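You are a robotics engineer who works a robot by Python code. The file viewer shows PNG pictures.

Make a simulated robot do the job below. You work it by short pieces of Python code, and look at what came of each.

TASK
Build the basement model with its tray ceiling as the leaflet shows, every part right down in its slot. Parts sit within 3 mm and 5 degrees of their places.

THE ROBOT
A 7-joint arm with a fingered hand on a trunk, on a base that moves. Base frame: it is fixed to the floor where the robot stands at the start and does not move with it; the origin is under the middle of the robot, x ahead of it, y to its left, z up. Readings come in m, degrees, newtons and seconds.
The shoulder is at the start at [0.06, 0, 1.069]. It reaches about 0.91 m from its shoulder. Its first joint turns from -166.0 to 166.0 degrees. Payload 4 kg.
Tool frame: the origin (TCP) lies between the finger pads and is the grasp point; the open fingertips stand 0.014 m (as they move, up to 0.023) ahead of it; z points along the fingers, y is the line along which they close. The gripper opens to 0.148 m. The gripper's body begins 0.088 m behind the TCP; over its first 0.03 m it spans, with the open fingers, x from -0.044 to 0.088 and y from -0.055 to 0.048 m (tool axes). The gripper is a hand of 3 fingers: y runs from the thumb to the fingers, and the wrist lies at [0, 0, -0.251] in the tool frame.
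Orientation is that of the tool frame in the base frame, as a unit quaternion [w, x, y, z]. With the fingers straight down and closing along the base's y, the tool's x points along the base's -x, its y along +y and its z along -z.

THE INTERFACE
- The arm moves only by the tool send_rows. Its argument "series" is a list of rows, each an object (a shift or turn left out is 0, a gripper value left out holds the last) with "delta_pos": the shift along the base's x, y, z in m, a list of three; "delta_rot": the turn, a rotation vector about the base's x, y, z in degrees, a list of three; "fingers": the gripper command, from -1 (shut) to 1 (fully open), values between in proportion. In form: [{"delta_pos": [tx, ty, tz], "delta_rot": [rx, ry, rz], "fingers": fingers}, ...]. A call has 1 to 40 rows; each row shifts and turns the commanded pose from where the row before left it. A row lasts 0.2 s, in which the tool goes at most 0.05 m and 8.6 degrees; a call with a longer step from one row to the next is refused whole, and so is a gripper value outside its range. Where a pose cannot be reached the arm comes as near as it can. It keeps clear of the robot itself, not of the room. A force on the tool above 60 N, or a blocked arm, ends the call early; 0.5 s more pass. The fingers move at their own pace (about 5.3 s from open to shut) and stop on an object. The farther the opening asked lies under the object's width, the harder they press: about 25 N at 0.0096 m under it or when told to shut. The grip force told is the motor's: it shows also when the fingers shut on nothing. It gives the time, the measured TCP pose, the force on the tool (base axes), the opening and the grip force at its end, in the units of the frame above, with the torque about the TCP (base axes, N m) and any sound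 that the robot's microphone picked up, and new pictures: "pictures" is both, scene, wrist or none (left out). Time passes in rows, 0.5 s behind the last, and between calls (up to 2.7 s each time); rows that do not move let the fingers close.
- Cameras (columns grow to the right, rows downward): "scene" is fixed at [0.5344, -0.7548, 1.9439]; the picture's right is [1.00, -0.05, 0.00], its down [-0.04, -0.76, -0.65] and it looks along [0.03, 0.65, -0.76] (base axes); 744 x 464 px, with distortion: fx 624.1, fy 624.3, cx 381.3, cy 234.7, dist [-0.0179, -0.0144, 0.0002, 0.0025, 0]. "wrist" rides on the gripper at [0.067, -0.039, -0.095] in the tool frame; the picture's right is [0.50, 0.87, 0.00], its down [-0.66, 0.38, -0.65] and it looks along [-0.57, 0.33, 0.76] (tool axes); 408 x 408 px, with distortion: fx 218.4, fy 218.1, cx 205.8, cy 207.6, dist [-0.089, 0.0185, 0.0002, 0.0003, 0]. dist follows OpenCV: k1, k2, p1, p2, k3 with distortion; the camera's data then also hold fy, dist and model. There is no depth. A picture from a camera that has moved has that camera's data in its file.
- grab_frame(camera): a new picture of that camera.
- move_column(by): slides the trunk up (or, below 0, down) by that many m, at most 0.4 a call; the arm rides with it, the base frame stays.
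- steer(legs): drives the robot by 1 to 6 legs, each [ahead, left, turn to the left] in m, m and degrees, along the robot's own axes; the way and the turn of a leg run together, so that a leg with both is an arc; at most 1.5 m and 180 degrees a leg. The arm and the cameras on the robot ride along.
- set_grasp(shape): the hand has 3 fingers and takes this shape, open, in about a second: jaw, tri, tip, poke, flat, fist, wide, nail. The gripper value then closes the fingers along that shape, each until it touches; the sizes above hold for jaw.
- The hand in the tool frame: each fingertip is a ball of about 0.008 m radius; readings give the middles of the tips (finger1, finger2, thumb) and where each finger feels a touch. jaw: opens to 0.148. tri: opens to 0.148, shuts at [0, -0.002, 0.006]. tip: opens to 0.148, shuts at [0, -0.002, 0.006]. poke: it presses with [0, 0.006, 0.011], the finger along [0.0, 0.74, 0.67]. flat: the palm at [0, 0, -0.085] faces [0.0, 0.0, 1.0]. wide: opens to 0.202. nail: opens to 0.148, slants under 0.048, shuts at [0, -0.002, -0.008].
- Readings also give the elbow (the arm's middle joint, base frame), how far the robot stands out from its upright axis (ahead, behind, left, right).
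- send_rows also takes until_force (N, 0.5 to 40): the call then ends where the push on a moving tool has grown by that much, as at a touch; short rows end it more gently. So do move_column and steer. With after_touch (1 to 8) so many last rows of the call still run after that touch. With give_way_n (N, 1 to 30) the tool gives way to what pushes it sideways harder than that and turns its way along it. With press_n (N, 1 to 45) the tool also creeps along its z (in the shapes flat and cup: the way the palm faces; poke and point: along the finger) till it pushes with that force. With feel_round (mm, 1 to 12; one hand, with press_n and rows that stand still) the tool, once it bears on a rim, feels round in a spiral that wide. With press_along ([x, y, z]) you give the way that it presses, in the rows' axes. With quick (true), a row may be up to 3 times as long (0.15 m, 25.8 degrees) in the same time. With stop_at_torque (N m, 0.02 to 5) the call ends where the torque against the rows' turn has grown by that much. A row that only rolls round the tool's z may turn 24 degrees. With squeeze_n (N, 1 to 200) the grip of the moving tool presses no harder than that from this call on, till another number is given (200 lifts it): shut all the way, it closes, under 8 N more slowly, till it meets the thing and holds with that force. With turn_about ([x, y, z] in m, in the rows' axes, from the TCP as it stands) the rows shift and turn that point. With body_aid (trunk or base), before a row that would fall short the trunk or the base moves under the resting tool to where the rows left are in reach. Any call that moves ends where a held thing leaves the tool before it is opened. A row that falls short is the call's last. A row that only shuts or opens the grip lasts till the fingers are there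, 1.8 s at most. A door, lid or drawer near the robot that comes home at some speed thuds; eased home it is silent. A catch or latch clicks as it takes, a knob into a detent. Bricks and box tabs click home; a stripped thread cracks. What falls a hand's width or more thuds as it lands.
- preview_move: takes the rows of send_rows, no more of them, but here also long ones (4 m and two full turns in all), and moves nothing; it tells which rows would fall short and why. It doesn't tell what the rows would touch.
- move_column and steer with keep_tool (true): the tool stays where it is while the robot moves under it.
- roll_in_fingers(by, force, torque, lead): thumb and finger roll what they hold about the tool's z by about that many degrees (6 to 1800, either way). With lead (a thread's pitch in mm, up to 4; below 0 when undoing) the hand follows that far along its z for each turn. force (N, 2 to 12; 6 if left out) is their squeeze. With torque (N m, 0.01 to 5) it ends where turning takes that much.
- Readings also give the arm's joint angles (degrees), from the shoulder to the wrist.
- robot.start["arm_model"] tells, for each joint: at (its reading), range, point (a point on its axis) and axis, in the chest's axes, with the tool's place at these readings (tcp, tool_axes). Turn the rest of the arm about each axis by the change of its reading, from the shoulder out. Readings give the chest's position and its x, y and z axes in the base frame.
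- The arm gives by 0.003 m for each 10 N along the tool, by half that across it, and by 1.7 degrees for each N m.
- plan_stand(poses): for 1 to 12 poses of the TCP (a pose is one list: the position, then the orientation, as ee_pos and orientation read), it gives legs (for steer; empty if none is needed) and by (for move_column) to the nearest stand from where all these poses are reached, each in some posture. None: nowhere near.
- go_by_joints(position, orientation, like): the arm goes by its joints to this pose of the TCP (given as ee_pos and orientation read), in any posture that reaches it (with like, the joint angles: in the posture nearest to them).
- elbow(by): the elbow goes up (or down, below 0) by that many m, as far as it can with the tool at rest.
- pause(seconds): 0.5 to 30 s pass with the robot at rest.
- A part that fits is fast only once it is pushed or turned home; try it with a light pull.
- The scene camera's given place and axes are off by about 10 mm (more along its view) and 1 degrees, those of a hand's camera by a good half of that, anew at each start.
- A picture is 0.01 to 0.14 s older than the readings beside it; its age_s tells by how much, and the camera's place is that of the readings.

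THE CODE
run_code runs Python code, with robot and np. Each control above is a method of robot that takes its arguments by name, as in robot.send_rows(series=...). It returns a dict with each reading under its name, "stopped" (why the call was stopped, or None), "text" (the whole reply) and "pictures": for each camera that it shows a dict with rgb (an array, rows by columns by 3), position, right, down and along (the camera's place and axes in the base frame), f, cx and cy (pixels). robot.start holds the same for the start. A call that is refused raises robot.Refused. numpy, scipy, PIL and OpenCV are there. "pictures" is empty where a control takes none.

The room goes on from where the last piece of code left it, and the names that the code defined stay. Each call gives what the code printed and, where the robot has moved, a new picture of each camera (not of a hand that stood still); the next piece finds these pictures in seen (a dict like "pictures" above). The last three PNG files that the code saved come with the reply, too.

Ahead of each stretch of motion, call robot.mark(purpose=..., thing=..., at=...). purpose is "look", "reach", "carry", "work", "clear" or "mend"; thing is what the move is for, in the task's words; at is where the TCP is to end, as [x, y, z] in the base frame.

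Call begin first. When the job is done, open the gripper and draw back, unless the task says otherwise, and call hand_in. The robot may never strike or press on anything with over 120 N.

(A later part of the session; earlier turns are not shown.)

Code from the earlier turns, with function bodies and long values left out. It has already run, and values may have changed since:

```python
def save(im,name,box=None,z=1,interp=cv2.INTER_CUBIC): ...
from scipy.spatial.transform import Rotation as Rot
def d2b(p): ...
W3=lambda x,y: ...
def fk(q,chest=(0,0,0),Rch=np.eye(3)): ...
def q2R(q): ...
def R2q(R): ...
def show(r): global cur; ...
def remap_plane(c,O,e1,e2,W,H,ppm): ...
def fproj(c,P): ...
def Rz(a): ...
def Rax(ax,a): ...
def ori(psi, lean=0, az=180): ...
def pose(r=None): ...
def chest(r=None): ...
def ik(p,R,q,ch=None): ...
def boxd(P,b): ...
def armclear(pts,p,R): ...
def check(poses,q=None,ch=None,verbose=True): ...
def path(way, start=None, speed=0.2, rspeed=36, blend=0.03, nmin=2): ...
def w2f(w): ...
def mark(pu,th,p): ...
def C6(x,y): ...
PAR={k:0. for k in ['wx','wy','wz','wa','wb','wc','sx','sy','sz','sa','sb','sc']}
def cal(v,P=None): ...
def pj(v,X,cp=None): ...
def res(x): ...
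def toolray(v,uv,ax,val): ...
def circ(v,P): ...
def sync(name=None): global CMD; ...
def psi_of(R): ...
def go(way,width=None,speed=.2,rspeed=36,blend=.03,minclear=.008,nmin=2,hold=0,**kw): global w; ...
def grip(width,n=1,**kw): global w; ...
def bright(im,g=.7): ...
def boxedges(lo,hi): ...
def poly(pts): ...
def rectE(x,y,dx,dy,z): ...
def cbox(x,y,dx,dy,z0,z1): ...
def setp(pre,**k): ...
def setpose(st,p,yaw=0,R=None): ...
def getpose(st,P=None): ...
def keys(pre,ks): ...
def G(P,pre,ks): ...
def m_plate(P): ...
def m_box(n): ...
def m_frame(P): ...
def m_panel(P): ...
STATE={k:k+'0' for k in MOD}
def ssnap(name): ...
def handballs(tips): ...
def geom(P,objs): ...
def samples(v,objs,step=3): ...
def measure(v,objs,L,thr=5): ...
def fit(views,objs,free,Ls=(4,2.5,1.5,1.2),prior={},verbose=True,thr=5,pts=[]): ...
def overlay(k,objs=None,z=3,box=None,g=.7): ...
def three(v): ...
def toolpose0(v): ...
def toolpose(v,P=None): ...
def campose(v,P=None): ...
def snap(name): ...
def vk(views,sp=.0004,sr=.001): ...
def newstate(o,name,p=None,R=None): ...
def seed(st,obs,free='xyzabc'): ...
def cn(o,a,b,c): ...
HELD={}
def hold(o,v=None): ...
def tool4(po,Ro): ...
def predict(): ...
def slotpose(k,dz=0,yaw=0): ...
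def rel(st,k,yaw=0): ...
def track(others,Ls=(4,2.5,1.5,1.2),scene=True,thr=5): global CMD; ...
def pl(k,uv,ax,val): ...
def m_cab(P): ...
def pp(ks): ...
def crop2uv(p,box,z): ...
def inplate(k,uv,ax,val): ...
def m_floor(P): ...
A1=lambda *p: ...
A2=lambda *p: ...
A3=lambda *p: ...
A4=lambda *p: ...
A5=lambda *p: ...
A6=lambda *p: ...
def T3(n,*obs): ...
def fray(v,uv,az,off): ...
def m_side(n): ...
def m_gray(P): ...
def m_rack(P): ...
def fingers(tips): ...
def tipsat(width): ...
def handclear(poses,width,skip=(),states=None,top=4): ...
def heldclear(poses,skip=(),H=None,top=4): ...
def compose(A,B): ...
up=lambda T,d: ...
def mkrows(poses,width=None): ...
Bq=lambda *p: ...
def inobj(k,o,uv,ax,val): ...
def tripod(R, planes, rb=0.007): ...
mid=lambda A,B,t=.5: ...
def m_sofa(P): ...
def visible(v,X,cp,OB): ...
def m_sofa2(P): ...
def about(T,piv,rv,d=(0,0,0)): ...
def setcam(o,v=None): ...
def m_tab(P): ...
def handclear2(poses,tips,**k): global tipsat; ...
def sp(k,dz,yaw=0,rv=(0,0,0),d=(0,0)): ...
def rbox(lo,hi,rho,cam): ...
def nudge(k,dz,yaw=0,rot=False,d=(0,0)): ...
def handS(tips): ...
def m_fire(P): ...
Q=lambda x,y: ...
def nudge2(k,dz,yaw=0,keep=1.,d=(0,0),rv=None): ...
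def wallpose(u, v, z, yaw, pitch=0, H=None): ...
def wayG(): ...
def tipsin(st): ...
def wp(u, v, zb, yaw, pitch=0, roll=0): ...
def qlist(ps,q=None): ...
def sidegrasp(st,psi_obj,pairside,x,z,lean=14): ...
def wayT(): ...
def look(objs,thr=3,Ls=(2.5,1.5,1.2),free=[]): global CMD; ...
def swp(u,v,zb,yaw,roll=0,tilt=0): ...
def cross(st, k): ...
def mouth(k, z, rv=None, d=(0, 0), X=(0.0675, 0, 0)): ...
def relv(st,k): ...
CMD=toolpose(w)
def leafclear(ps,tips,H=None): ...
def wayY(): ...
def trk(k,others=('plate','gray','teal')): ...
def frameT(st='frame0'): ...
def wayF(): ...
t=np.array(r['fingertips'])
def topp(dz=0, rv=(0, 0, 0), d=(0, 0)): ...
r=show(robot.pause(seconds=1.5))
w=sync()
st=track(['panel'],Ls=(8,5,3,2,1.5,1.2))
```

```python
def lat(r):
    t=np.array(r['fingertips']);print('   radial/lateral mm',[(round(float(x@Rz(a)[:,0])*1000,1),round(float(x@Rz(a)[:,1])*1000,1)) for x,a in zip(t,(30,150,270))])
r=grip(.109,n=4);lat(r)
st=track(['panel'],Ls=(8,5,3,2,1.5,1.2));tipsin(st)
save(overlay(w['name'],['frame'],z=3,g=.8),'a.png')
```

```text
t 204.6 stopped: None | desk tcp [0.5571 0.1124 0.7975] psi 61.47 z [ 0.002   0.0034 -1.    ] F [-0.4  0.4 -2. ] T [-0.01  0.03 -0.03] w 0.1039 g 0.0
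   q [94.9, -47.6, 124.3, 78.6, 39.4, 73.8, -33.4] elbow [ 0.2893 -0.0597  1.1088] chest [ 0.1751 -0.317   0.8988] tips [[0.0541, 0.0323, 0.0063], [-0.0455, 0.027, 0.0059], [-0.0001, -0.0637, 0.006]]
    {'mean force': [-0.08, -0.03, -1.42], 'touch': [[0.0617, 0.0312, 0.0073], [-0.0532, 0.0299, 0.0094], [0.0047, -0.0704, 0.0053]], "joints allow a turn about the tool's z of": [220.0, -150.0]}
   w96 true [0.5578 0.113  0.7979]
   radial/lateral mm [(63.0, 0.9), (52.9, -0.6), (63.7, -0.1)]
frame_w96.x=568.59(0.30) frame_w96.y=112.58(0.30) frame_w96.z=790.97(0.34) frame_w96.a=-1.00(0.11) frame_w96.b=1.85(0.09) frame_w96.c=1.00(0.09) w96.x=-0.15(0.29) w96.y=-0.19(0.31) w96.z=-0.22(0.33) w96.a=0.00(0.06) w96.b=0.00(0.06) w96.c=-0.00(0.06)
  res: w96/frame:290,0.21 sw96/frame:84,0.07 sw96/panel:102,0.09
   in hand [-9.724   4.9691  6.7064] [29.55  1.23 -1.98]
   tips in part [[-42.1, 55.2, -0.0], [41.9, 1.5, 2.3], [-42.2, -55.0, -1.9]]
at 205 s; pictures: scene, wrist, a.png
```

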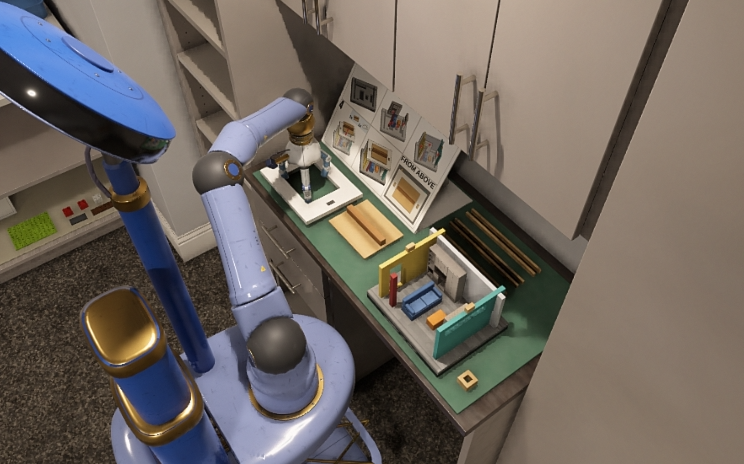

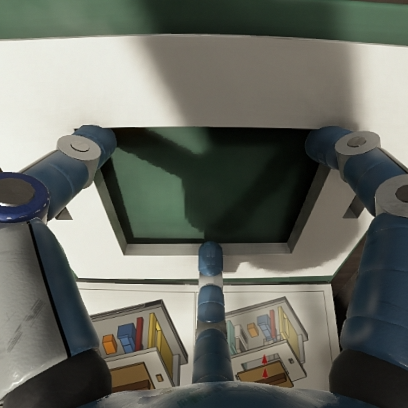

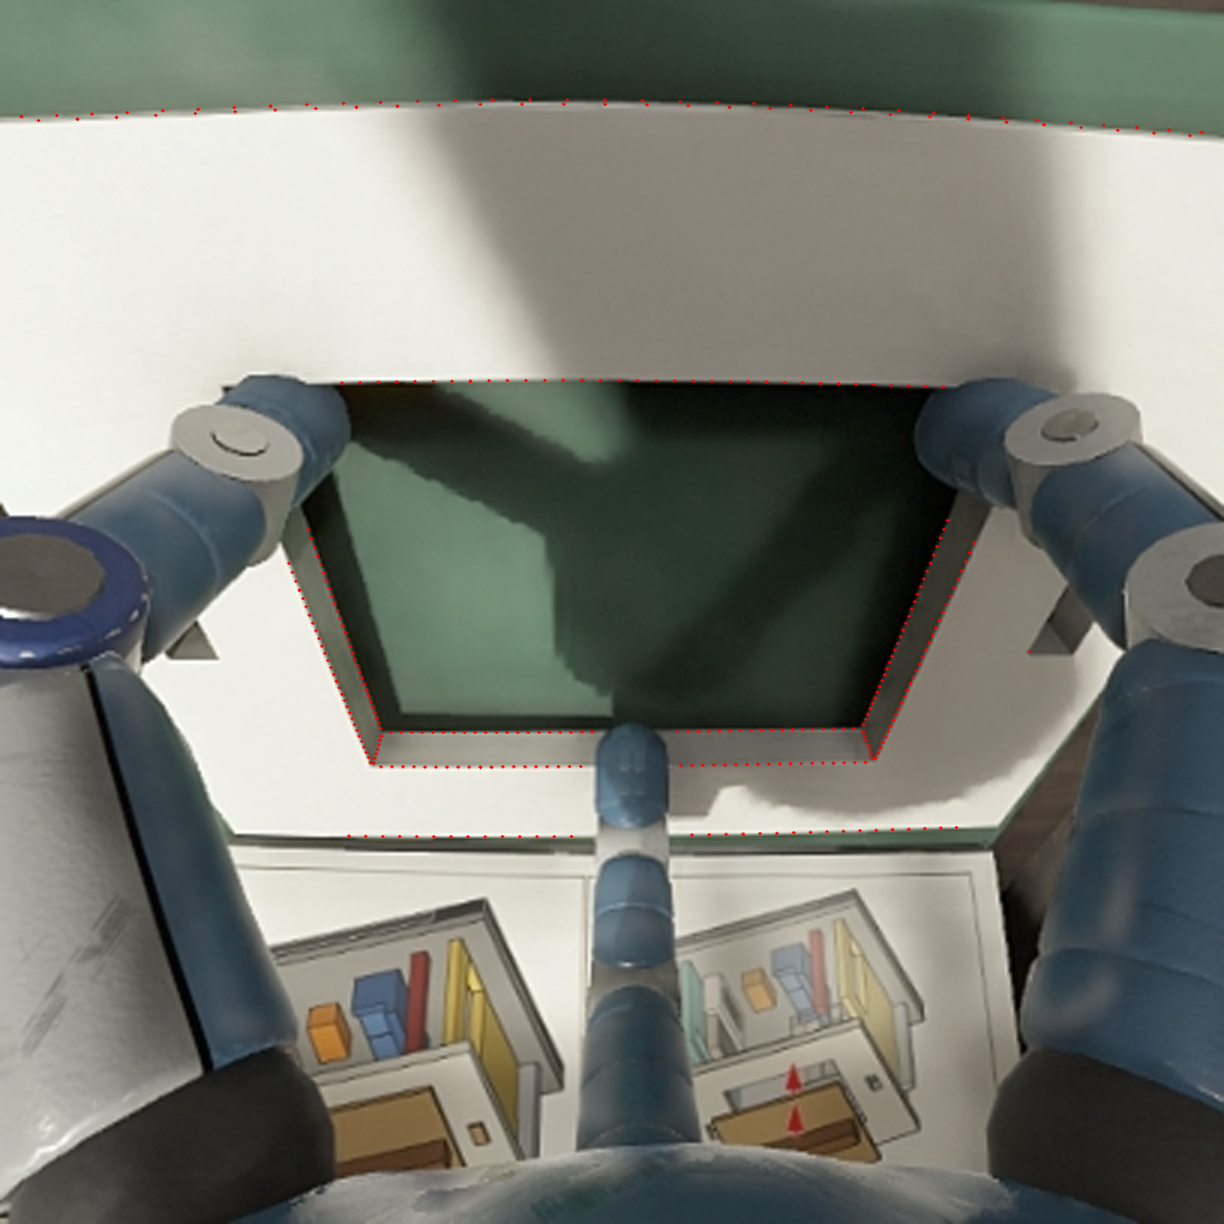

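```python
def frel(st):
    p,R=topp();po,Ro=getpose(st);print('   frame vs place: mm',((po-p)@R*1000).round(2),'deg',np.degrees(Rot.from_matrix(R.T@Ro).as_rotvec()).round(2))
    for nm,y in(('left hole',.095),('right hole',-.095)):
        X=np.array([0,y,-PAR['frame.h']]);print('    ',nm,(((po+Ro@X)-(p+R@X))@R*1000).round(2))
    return (po-p)@R*1000,np.degrees(Rot.from_matrix(R.T@Ro).as_rotvec())
pF,RF=topp(.024,(0,-1.5,0));print(pF,np.degrees(Rot.from_matrix(topp()[1]).as_rotvec()))
wy=[up(CMD,.04),tool4([.562,.02,.915],RF),tool4([.56,-.10,.944],RF),tool4([.565,-.33,.944],RF),tool4(*topp(.023,(0,-1.5,0))),tool4(*topp(.0185,(0,-1.2,0)))]
ps=path(wy,speed=.13,blend=.025);c,e,q=check(ps);heldclear(ps,top=7);qlist(ps[-8:])
if c>.012:
    r=go(wy,speed=.13,blend=.025)
    st=track(['plate','gray','cab','yel','teal'],Ls=(6,4,2.5,1.5,1.2),thr=4);tipsin(st);frel(st)
    save(overlay(w['name'],['frame','plate','gray','cab','yel','teal'],z=3,g=.7),'a.png')
    save(overlay('s'+w['name'],['frame','gray','plate','teal','yel','post'],z=6,box=(345,200,525,385)),'b.png')
```

```text
[ 0.5833 -0.3807  0.9401] [0.     0.     0.2841]
check: n 24 ik err 0.0001 clear (np.float64(0.016), 'handleR', 21) q end [ 54.  -6.  38. 110.   6.  73. -78.] elbow [ 0.248 -0.297  1.237] wrist [ 0.558 -0.385  1.191]
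   held clear mm [('teal', (11.4, 21)), ('yel', (11.5, 21)), ('panel', (16.7, 0)), ('post', (19.3, 23)), ('gray', (20.3, 23)), ('cab', (33.5, 23)), ('fire', (34.8, 23))]
0 [ 0.551 -0.228  0.95 ] [ 52. -17.  55. 111.  15.  75. -62.] el [ 0.21 -0.24  1.23] reach 0.434 0.032 cupboard e0.0000
1 [ 0.552 -0.254  0.95 ] [ 53. -17.  52. 112.  15.  75. -66.] el [ 0.21 -0.24  1.23] reach 0.430 0.032 cupboard e0.0000
2 [ 0.553 -0.28   0.95 ] [ 54. -16.  48. 112.  14.  75. -70.] el [ 0.22 -0.24  1.23] reach 0.428 0.031 cupboard e0.0000
3 [ 0.553 -0.305  0.95 ] [ 55. -15.  46. 113.  13.  75. -73.] el [ 0.22 -0.25  1.23] reach 0.427 0.031 handleR e0.0000
4 [ 0.556 -0.33   0.949] [ 56. -13.  44. 112.  12.  75. -76.] el [ 0.23 -0.26  1.23] reach 0.429 0.019 handleR e0.0000
5 [ 0.563 -0.355  0.948] [ 57. -11.  43. 111.  10.  74. -78.] el [ 0.24 -0.27  1.23] reach 0.434 0.016 handleR e0.0000
6 [ 0.57  -0.376  0.945] [ 58.  -8.  42. 110.   8.  73. -79.] el [ 0.25 -0.29  1.24] reach 0.441 0.017 handleR e0.0000
7 [ 0.572 -0.38   0.941] [ 58.  -7.  42. 110.   7.  73. -79.] el [ 0.25 -0.29  1.24] reach 0.440 0.017 cupboard e0.0001
check: n 24 ik err 0.0001 clear (np.float64(0.016), 'handleR', 21) q end [ 54.  -6.  38. 110.   6.  73. -78.] elbow [ 0.248 -0.297  1.237] wrist [ 0.558 -0.385  1.191]
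t 209.9 stopped: None | desk tcp [ 0.5711 -0.3814  0.9414] psi 60.72 z [ 0.059   0.0204 -0.998 ] F [ 0.2  0.2 -1.1] T [-0.03 -0.01 -0.02] w 0.1024 g 0.1
   q [53.0, -6.5, 37.2, 109.5, 6.2, 72.8, -78.0] elbow [ 0.248  -0.2983  1.236 ] chest [ 0.1745 -0.3178  0.8977] tips [[0.054, 0.031, 0.0065], [-0.0475, 0.0275, 0.0063], [-0.0003, -0.0619, 0.0061]]
    {'touch': [[0.062, 0.03, 0.0073], [-0.053, 0.031, 0.0095], [0.006, -0.07, 0.0047]], "joints allow a turn about the tool's z of": [300.0, -90.0]}
   w97 true [ 0.5714 -0.3818  0.9415] err mm [-0.6 -1.3  0.9] deg [ 0.   -0.15 -0.07]
frame_w97.x=583.36(0.14) frame_w97.y=-382.29(0.16) frame_w97.z=934.82(0.14) frame_w97.a=0.29(0.11) frame_w97.b=-1.50(0.09) frame_w97.c=0.76(0.09) w97.x=0.02(0.13) w97.y=0.32(0.14) w97.z=-0.45(0.12) w97.a=-0.02(0.05) w97.b=-0.08(0.05) w97.c=0.00(0.04)
  res: w97/frame:286,0.18 w97/plate:114,0.21 w97/gray:47,0.18 w97/cab:65,0.19 w97/yel:7,0.28 w97/teal:31,0.45 sw97/frame:106,0.18 sw97/plate:106,0.14 sw97/gray:21,0.24 sw97/cab:16,0.42 sw97/yel:20,0.15 sw97/teal:37,0.15
   in hand [-10.4873   4.7944   6.9338] [30.08  1.32 -1.68]
   tips in part [[-42.7, 55.0, -0.3], [43.4, 1.1, 2.1], [-42.2, -52.6, -1.4]]
   frame vs place: mm [-0.23 -1.55 18.76] deg [ 0.28 -1.5   0.47]
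     left hole [-0.73 -1.5  19.22]
     right hole [ 0.85 -1.49 18.3 ]
at 210 s; pictures: scene, wrist, a.png, b.png
```

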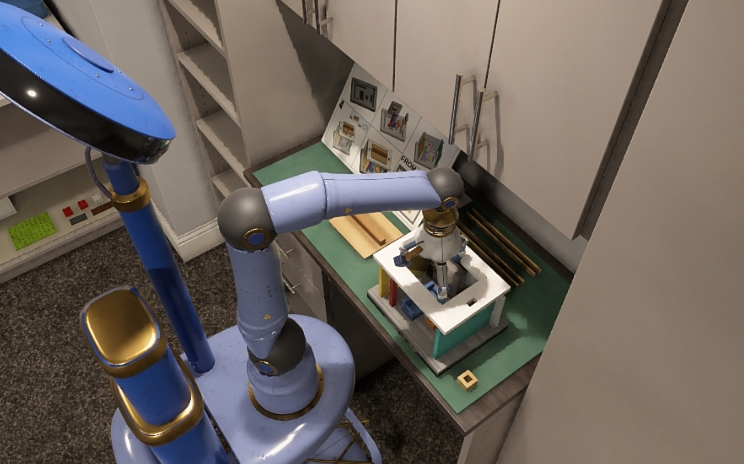

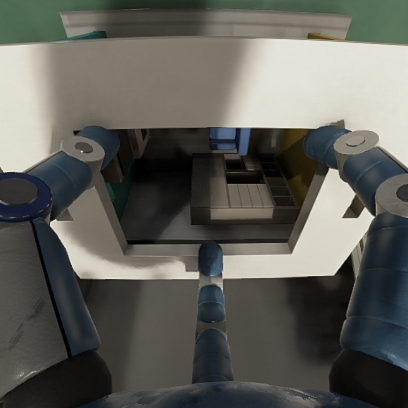

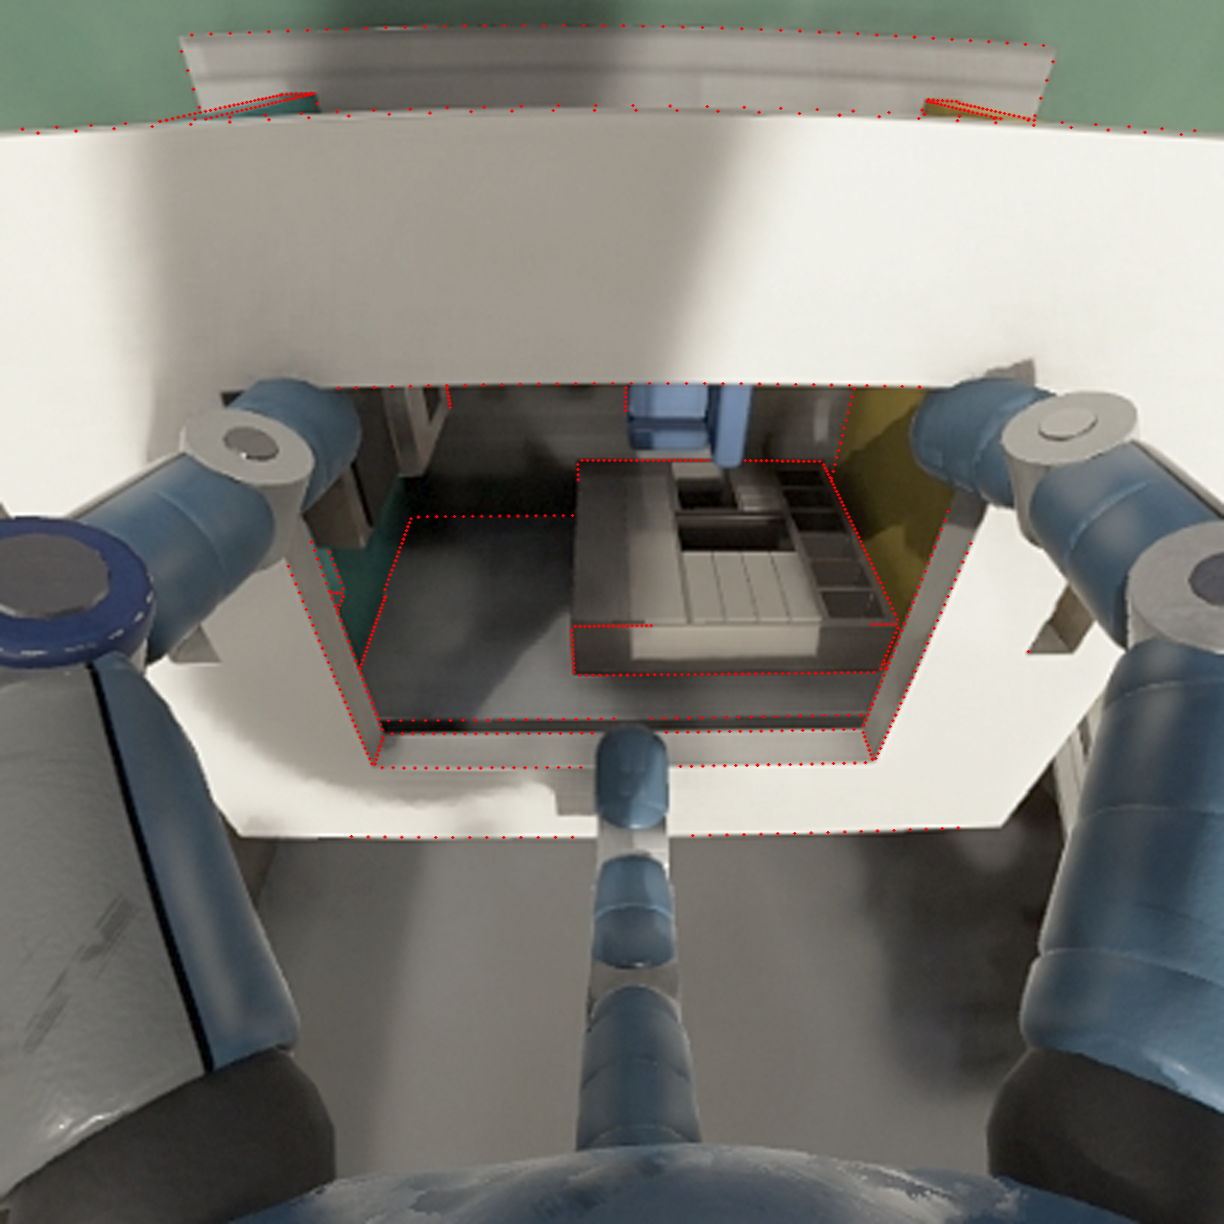

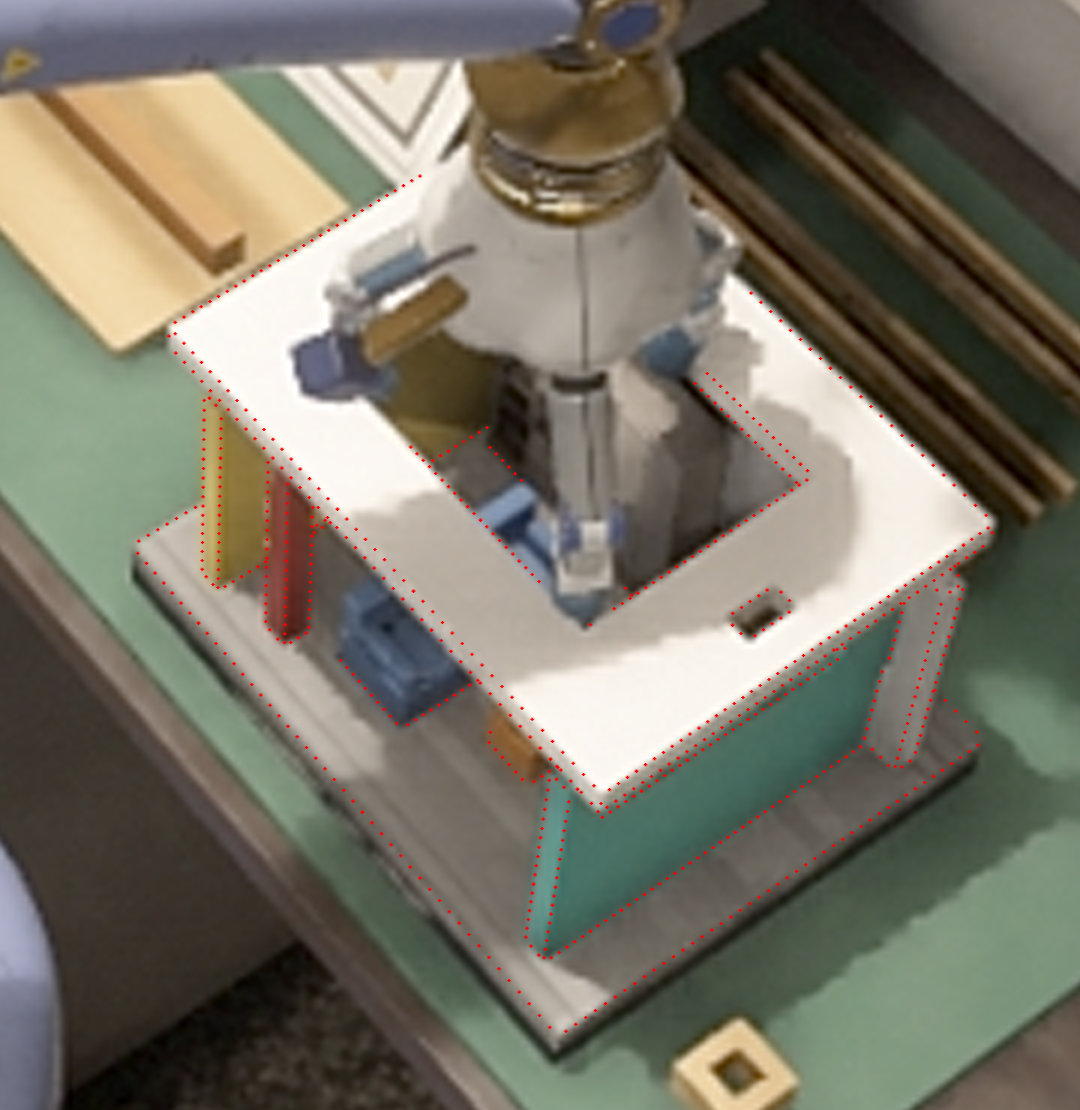

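```python
OT=['plate','gray','cab','yel','teal']
r=go([tool4(*topp(.0158,(0,-1.0,0)))],speed=.01,rspeed=2,blend=.0003)
st=track(OT,Ls=(2.5,1.5,1.2),thr=4);tipsin(st);frel(st)
```

```text
check: n 4 ik err 0.0000 clear (np.float64(0.017), 'cupboard', 1) q end [ 53.  -6.  38. 110.   6.  73. -76.] elbow [ 0.248 -0.298  1.236] wrist [ 0.558 -0.383  1.189]
t 212.1 stopped: None | desk tcp [ 0.5706 -0.3788  0.9386] psi 60.13 z [ 0.0454  0.0168 -0.9988] F [-0.5  0.5 -1. ] T [-0.03  0.02  0.  ] w 0.1026 g 0.1
   q [52.7, -6.0, 37.9, 109.4, 5.5, 73.0, -76.3] elbow [ 0.2481 -0.2994  1.2357] chest [ 0.1745 -0.3178  0.8977] tips [[0.0536, 0.03, 0.006], [-0.047, 0.026, 0.0064], [0.0, -0.0626, 0.0065]]
    {'touch': [[0.0619, 0.0302, 0.0079], [-0.0537, 0.0292, 0.0096], [0.0057, -0.071, 0.0059]], "joints allow a turn about the tool's z of": [300.0, -90.0]}
   w98 true [ 0.5711 -0.3784  0.939 ] err mm [-0.5  1.3  0.8] deg [ 0.11  0.29 -0.06]
frame_w98.x=583.02(0.14) frame_w98.y=-380.28(0.13) frame_w98.z=931.75(0.16) frame_w98.a=-0.09(0.09) frame_w98.b=-0.84(0.09) frame_w98.c=-0.14(0.08) w98.x=0.35(0.13) w98.y=-0.10(0.13) w98.z=-0.80(0.14) w98.a=0.00(0.05) w98.b=-0.07(0.05) w98.c=-0.01(0.04)
  res: w98/frame:283,0.15 w98/plate:98,0.19 w98/gray:40,0.56 w98/cab:65,0.13 w98/yel:8,0.56 w98/teal:22,0.43 sw98/frame:134,0.15 sw98/plate:102,0.13 sw98/gray:20,0.22 sw98/cab:16,0.51 sw98/yel:20,0.15 sw98/teal:38,0.08
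   in hand [-10.6589   3.9864   6.9849] [29.73  1.16 -1.82]
   tips in part [[-42.9, 54.4, 0.5], [42.4, 1.1, 2.0], [-42.2, -52.5, -1.8]]
   frame vs place: mm [-0.57  0.46 15.69] deg [-0.09 -0.84 -0.42]
     left hole [ 0.3   0.44 15.54]
     right hole [-1.1   0.44 15.84]
at 212 s; pictures: scene, wrist
```

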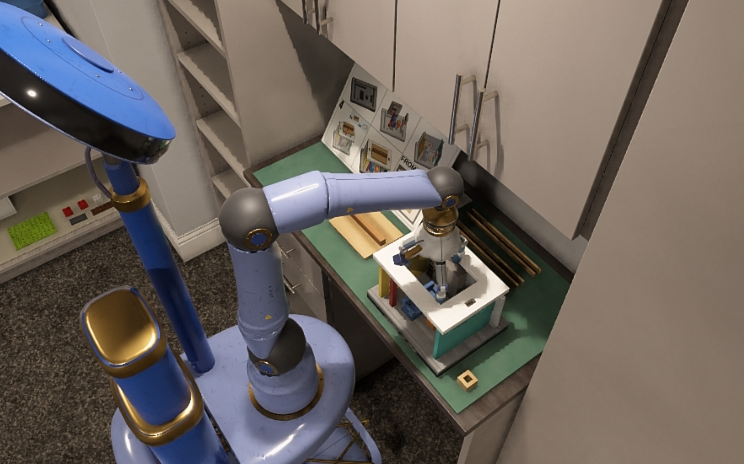

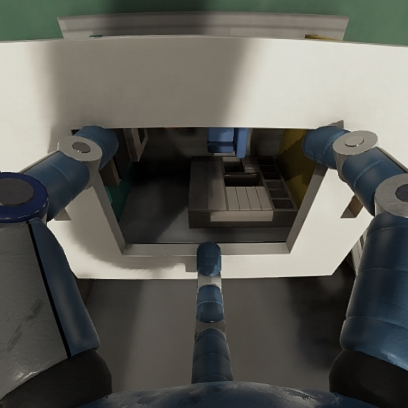

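```python
p,R=CMD;R2=Rz(.3)@R
r=go([(p+[.0004,-.0004,-.0008],R2),(p+[.0004,-.0004,-.005],R2)],speed=.008,rspeed=1.5,blend=.0002,until_force=2.5)
st=track(OT,Ls=(4,2.5,1.5,1.2),thr=4);tipsin(st);d,a=frel(st)
```

```text
check: n 6 ik err 0.0000 clear (np.float64(0.017), 'cupboard', 1) q end [ 53.  -6.  38. 110.   5.  72. -76.] elbow [ 0.249 -0.3    1.236] wrist [ 0.56  -0.383  1.184]
t 215.1 stopped: None | desk tcp [ 0.5721 -0.3787  0.9334] psi 60.59 z [ 0.0453  0.0169 -0.9988] F [-0.4 -0.4 -1.8] T [-0.03  0.03  0.  ] w 0.1033 g 0.0
   q [52.5, -5.6, 37.9, 110.1, 5.3, 72.1, -76.5] elbow [ 0.2497 -0.2996  1.2348] chest [ 0.1746 -0.3179  0.8977] tips [[0.0541, 0.0313, 0.0054], [-0.0458, 0.0276, 0.0055], [0.0, -0.0626, 0.0065]]
    {'touch': [[0.063, 0.0302, 0.0071], [-0.0529, 0.0301, 0.0095], [0.0053, -0.071, 0.0054]], "joints allow a turn about the tool's z of": [300.0, -90.0]}
   w99 true [ 0.5722 -0.3789  0.9336] err mm [0.4 0.  0.4] deg [0.07 0.13 0.14]
frame_w99.x=583.34(0.13) frame_w99.y=-379.92(0.16) frame_w99.z=926.82(0.16) frame_w99.a=0.02(0.10) frame_w99.b=-0.80(0.09) frame_w99.c=0.53(0.08) w99.x=-0.06(0.12) w99.y=0.09(0.14) w99.z=-0.21(0.14) w99.a=-0.02(0.05) w99.b=-0.05(0.05) w99.c=0.04(0.04)
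  res: w99/frame:284,0.15 w99/plate:100,0.18 w99/gray:7,0.14 w99/cab:65,0.13 w99/yel:7,0.67 w99/teal:15,0.25 sw99/frame:116,0.15 sw99/plate:105,0.13 sw99/gray:20,0.24 sw99/cab:12,0.29 sw99/yel:19,0.16 sw99/teal:38,0.19
   in hand [-10.0493   4.2822   7.0421] [29.92  1.16 -1.75]
   tips in part [[-42.2, 55.4, 1.2], [42.5, 2.4, 3.0], [-42.0, -53.0, -1.7]]
   frame vs place: mm [-0.24  0.81 10.76] deg [ 0.02 -0.8   0.24]
     left hole [-0.49  0.81 10.79]
     right hole [ 0.32  0.82 10.73]
at 215 s; pictures: scene, wrist
```

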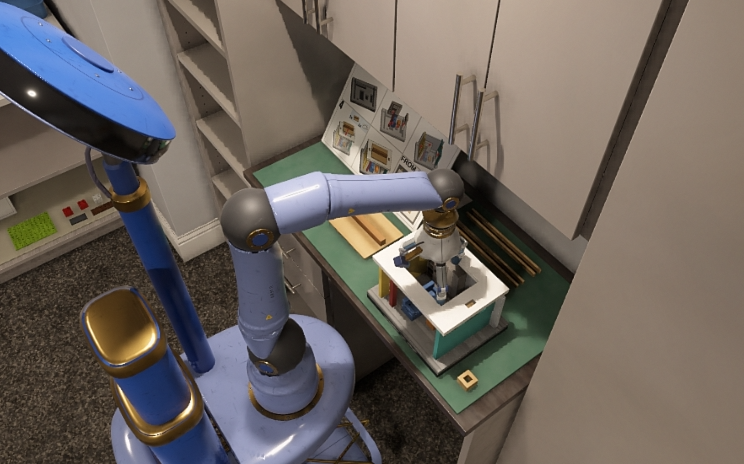

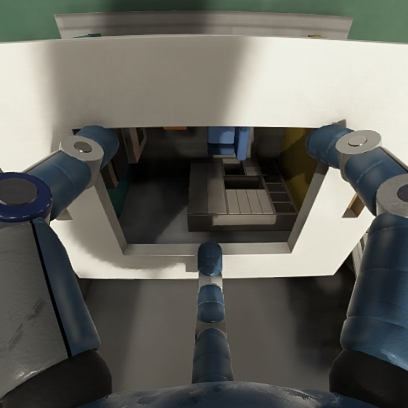

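```python
r=go([tool4(*topp(.005,(0,0,.15),(-.0001,.0005))),tool4(*topp(-.0025,(0,0,.15),(-.0001,.0005)))],speed=.012,rspeed=3,blend=.0002,until_force=4)
st=track(OT,Ls=(4,2.5,1.5,1.2),thr=4);tipsin(st);d,a=frel(st)
save(overlay(w['name'],['frame','plate','gray','cab','yel','teal'],z=3,g=.7),'a.png')
save(overlay('s'+w['name'],['frame','gray','plate','teal','yel','post'],z=6,box=(345,200,525,385)),'b.png')
```

```text
check: n 7 ik err 0.0000 clear (np.float64(0.019), 'cupboard', 0) q end [ 52.  -4.  39. 111.   4.  71. -75.] elbow [ 0.255 -0.306  1.236] wrist [ 0.564 -0.383  1.171]
t 217.2 stopped: stopped in row 7: the force on the tool changed by as much as was asked; the commanded pose now lies on the row's line, as far along as the tool got | desk tcp [ 0.5718 -0.3798  0.9238] psi 60.69 z [ 0.0347  0.0187 -0.9992] F [-0.5 -0.2  0.6] T [ 0.04 -0.04  0.02] w 0.1034 g 0.0
   q [52.1, -4.5, 38.2, 110.9, 4.4, 71.0, -75.6] elbow [ 0.2545 -0.3086  1.2358] chest [ 0.1745 -0.3179  0.8976] tips [[0.055, 0.0309, 0.0064], [-0.0458, 0.0276, 0.0055], [0.0, -0.0626, 0.0065]]
    {'touch': [[0.063, 0.0308, 0.0063], [-0.0534, 0.0303, 0.009], [0.005, -0.0715, 0.0052]], "joints allow a turn about the tool's z of": [310.0, -90.0], 'stopped in row 7': "the force on the tool changed by as much as was asked; the commanded pose now lies on the row's line, as far along as the tool got"}
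   w100 true [ 0.5721 -0.3794  0.9239] err mm [-0.3 -0.2  3.6] deg [ 0.05 -0.08  0.09]
frame_w100.x=583.42(0.13) frame_w100.y=-380.00(0.17) frame_w100.z=917.05(0.16) frame_w100.a=-0.12(0.11) frame_w100.b=-0.10(0.09) frame_w100.c=0.36(0.07) w100.x=0.30(0.12) w100.y=0.43(0.15) w100.z=-0.22(0.14) w100.a=0.00(0.05) w100.b=-0.08(0.05) w100.c=-0.01(0.04)
  res: w100/frame:285,0.15 w100/plate:106,0.18 w100/gray:3,0.16 w100/cab:56,0.22 w100/yel:1,0.01 w100/teal:9,0.17 sw100/frame:124,0.15 sw100/plate:97,0.15 sw100/gray:18,0.20 sw100/cab:10,0.27 sw100/yel:16,0.19 sw100/teal:27,0.10
   in hand [-10.0126   4.2677   6.96  ] [29.77  1.13 -1.93]
   tips in part [[-43.2, 55.4, 0.2], [42.6, 2.5, 2.9], [-41.8, -53.1, -2.0]]
   frame vs place: mm [-0.16  0.74  0.98] deg [-0.12 -0.1   0.08]
     left hole [-0.27  0.71  0.78]
     right hole [-0.01  0.71  1.19]
at 217 s; pictures: scene, wrist, a.png, b.png
```

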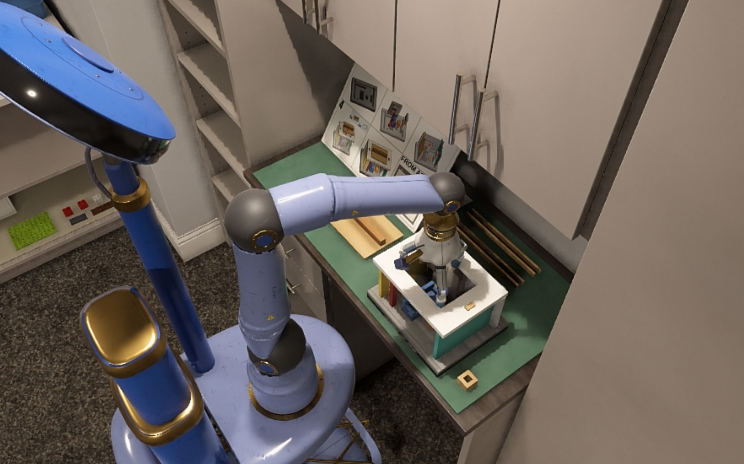

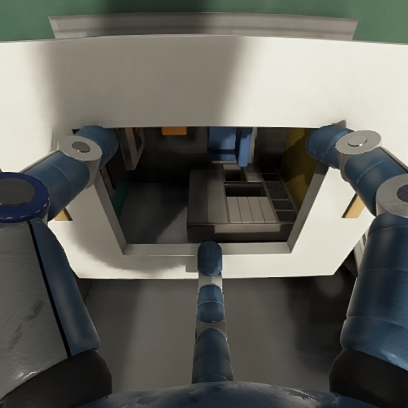

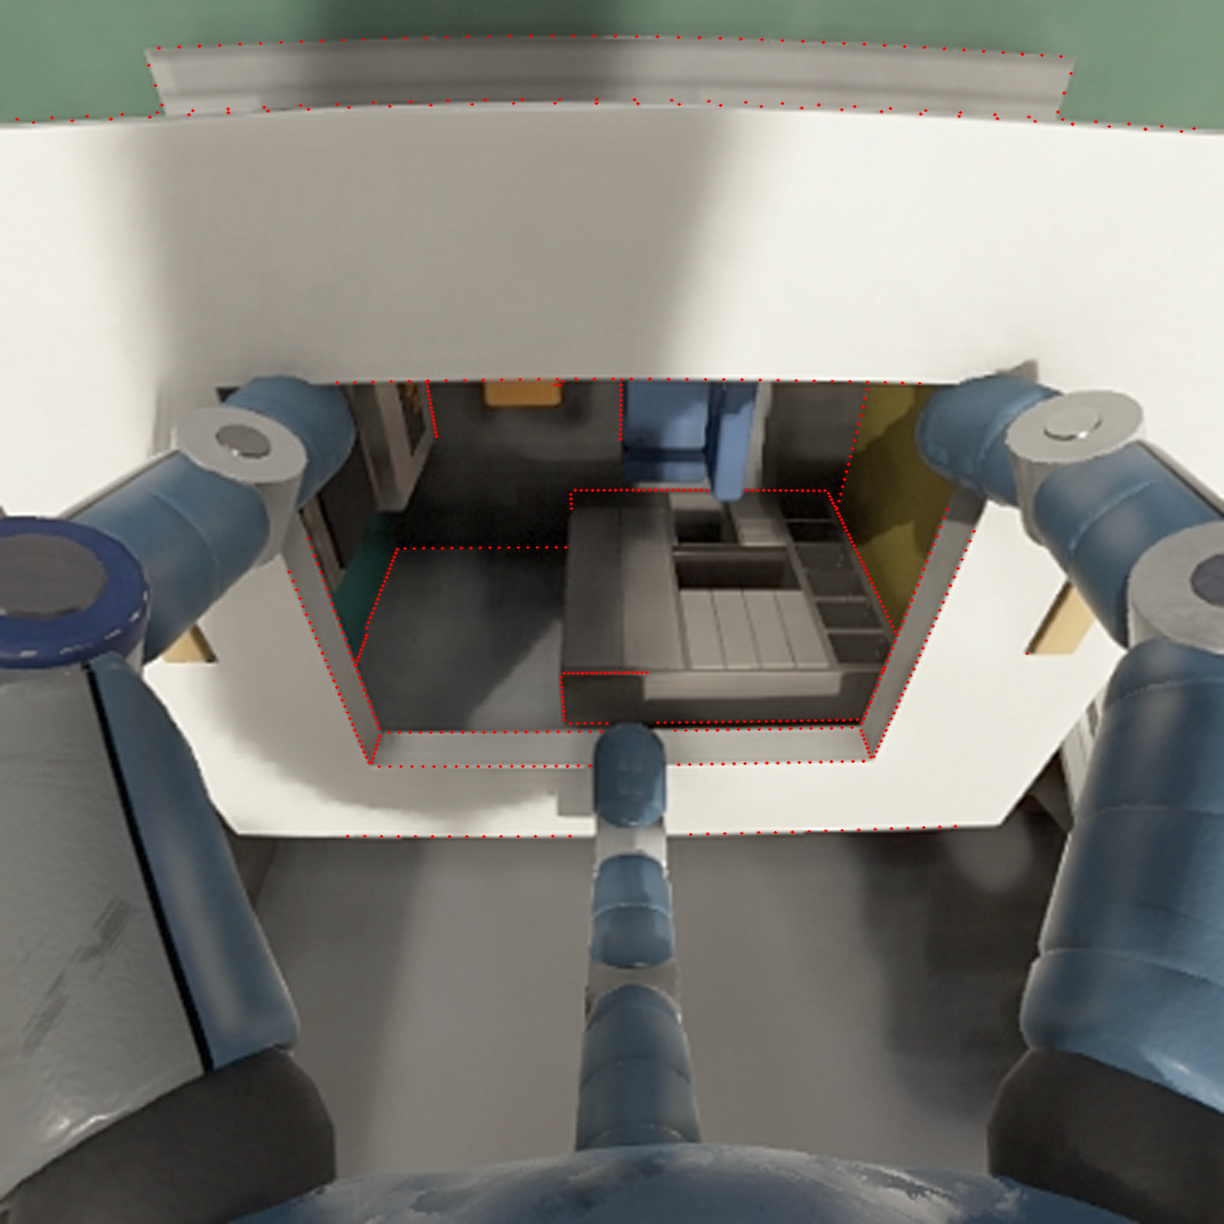

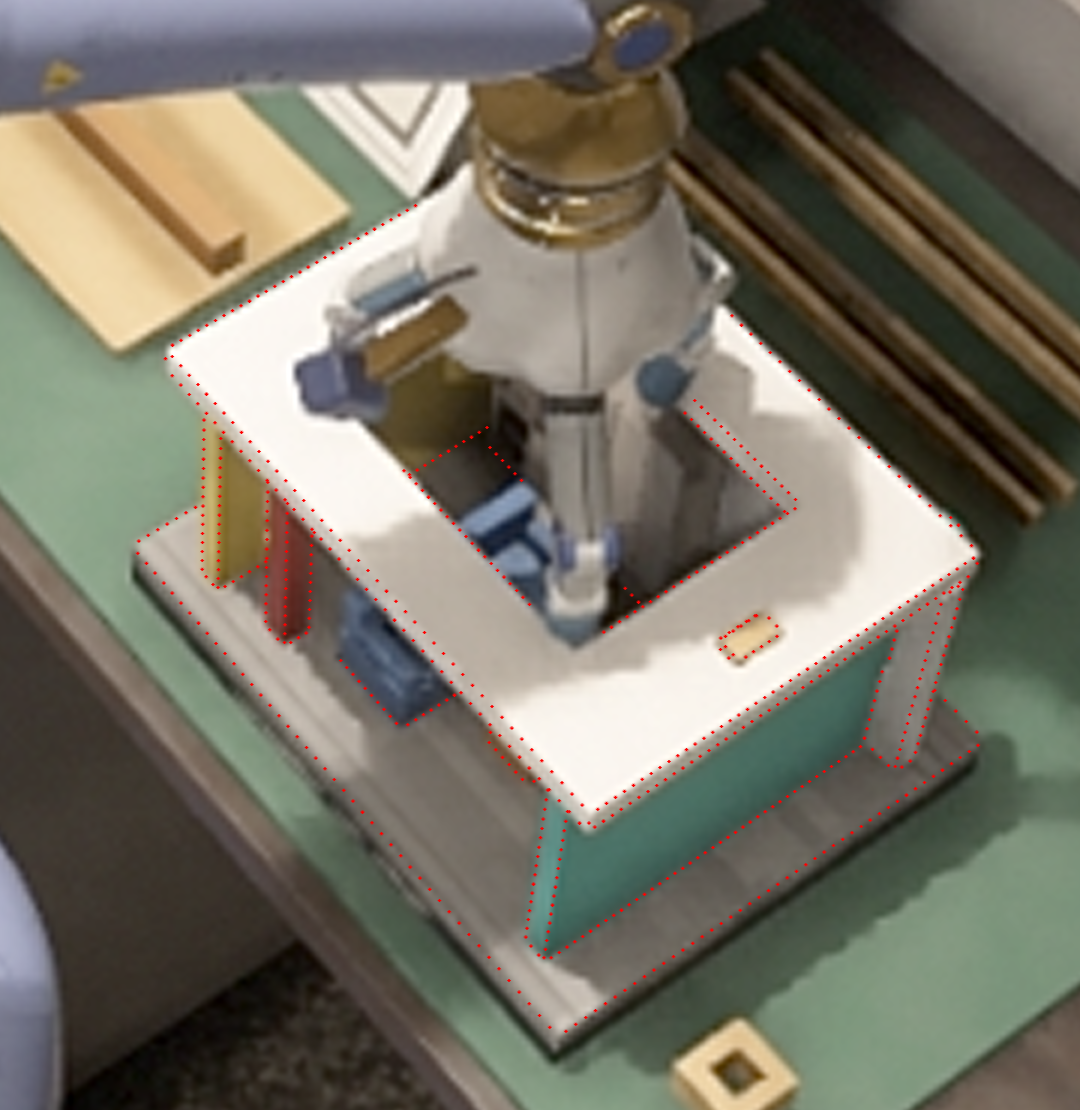

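```python
newstate('frame','frameF');HELD.clear()
def panelT(st):
    po,Ro=getpose(st);R=Ro@ori(60,4,180);tip=po+Ro@[-.0045,0,.0125];return tip-R@[0,0,.006],R
TP=panelT('panel0');print(TP[0])
def wayP():
    p,R=CMD
    return [(p+[-.001,0,.016],ori(60.5,5)),([.56,-.36,.948],ori(61,8)),([.57,-.19,.945],ori(61,7)),up(TP,.07),up(TP,.026)]
ps=path(wayP(),speed=.16,blend=.012);c,e,q=check(ps);handclear(ps[:3],.08,top=3);handclear(ps[2:],.06,top=5);leafclear(ps,tipsat(.045))
if c>.012:
    mark('clear','white ceiling frame',wayP()[1][0]);r=grip(.078,n=0)
    mark('reach','wooden ceiling panel',TP[0]);r=go(wayP(),width={0:.042},speed=.16,blend=.012)
    ssnap('s'+w['name'])
    save(overlay(w['name'],['panel'],z=3,g=.8),'a.png')
    save(overlay('s'+w['name'],['frame','gray','plate','teal','yel','post'],z=6,box=(355,210,525,385)),'b.png')
```

```text
[ 0.5948 -0.0937  0.7996]
check: n 14 ik err 0.0001 clear (np.float64(0.023), 'cupboard', 0) q end [ 19.  26.  65. 108. -30.  61.  -3.] elbow [ 0.397 -0.338  1.194] wrist [ 0.577 -0.094  1.076]
   hand clear mm [('frame', (8.8, 0, 71)), ('yel', (25.3, 2, 23)), ('post', (29.6, 0, 23))]
   hand clear mm [('frame', (12.8, 3, 71)), ('panel', (15.9, 11, 23)), ('yel', (22.4, 2, 47)), ('post', (35.5, 0, 23)), ('mat', (39.3, 11))]
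   leaflet clear mm [  63.5 9000. ]
t 218.5 stopped: None | desk tcp [ 0.5738 -0.3792  0.9231] psi 60.69 z [ 0.0354  0.016  -0.9992] F [-0.3  0.3  0.5] T [ 0.06 -0.   -0.02] w 0.0766 g 0.1
   q [52.0, -4.4, 38.3, 110.9, 4.2, 70.9, -75.5] elbow [ 0.2524 -0.3058  1.238 ] chest [ 0.1745 -0.3179  0.8977] tips [[0.0402, 0.0235, 0.0054], [-0.0393, 0.0234, 0.0055], [-0.0005, -0.0477, 0.0062]]
    {'mean force': [0.17, 0.06, 0.15], "joints allow a turn about the tool's z of": [310.0, -90.0]}
   w101 true [ 0.5731 -0.3792  0.9234]
check: n 14 ik err 0.0001 clear (np.float64(0.023), 'cupboard', 0) q end [ 19.  26.  65. 108. -30.  61.  -3.] elbow [ 0.397 -0.338  1.194] wrist [ 0.577 -0.094  1.076]
t 221.7 stopped: None | desk tcp [ 0.5946 -0.0946  0.8259] psi 61.64 z [ 0.0689 -0.0014 -0.9976] F [ 0.4 -0.5  0.3] T [-0.01 -0.03 -0.01] w 0.0414 g 0.0
   q [18.4, 25.1, 63.9, 108.4, -29.2, 60.4, -3.7] elbow [ 0.3943 -0.3322  1.1938] chest [ 0.1745 -0.3178  0.8975] tips [[0.025, 0.0145, 0.0059], [-0.0253, 0.0138, 0.0066], [0.0001, -0.0292, 0.0058]]
    {"joints allow a turn about the tool's z of": [190.0, -200.0]}
   w102 true [ 0.5941 -0.094   0.8258] err mm [-0.7 -0.3  0.2] deg [-0.17  0.07 -0.19]
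at 222 s; pictures: scene, wrist, a.png, b.png
```

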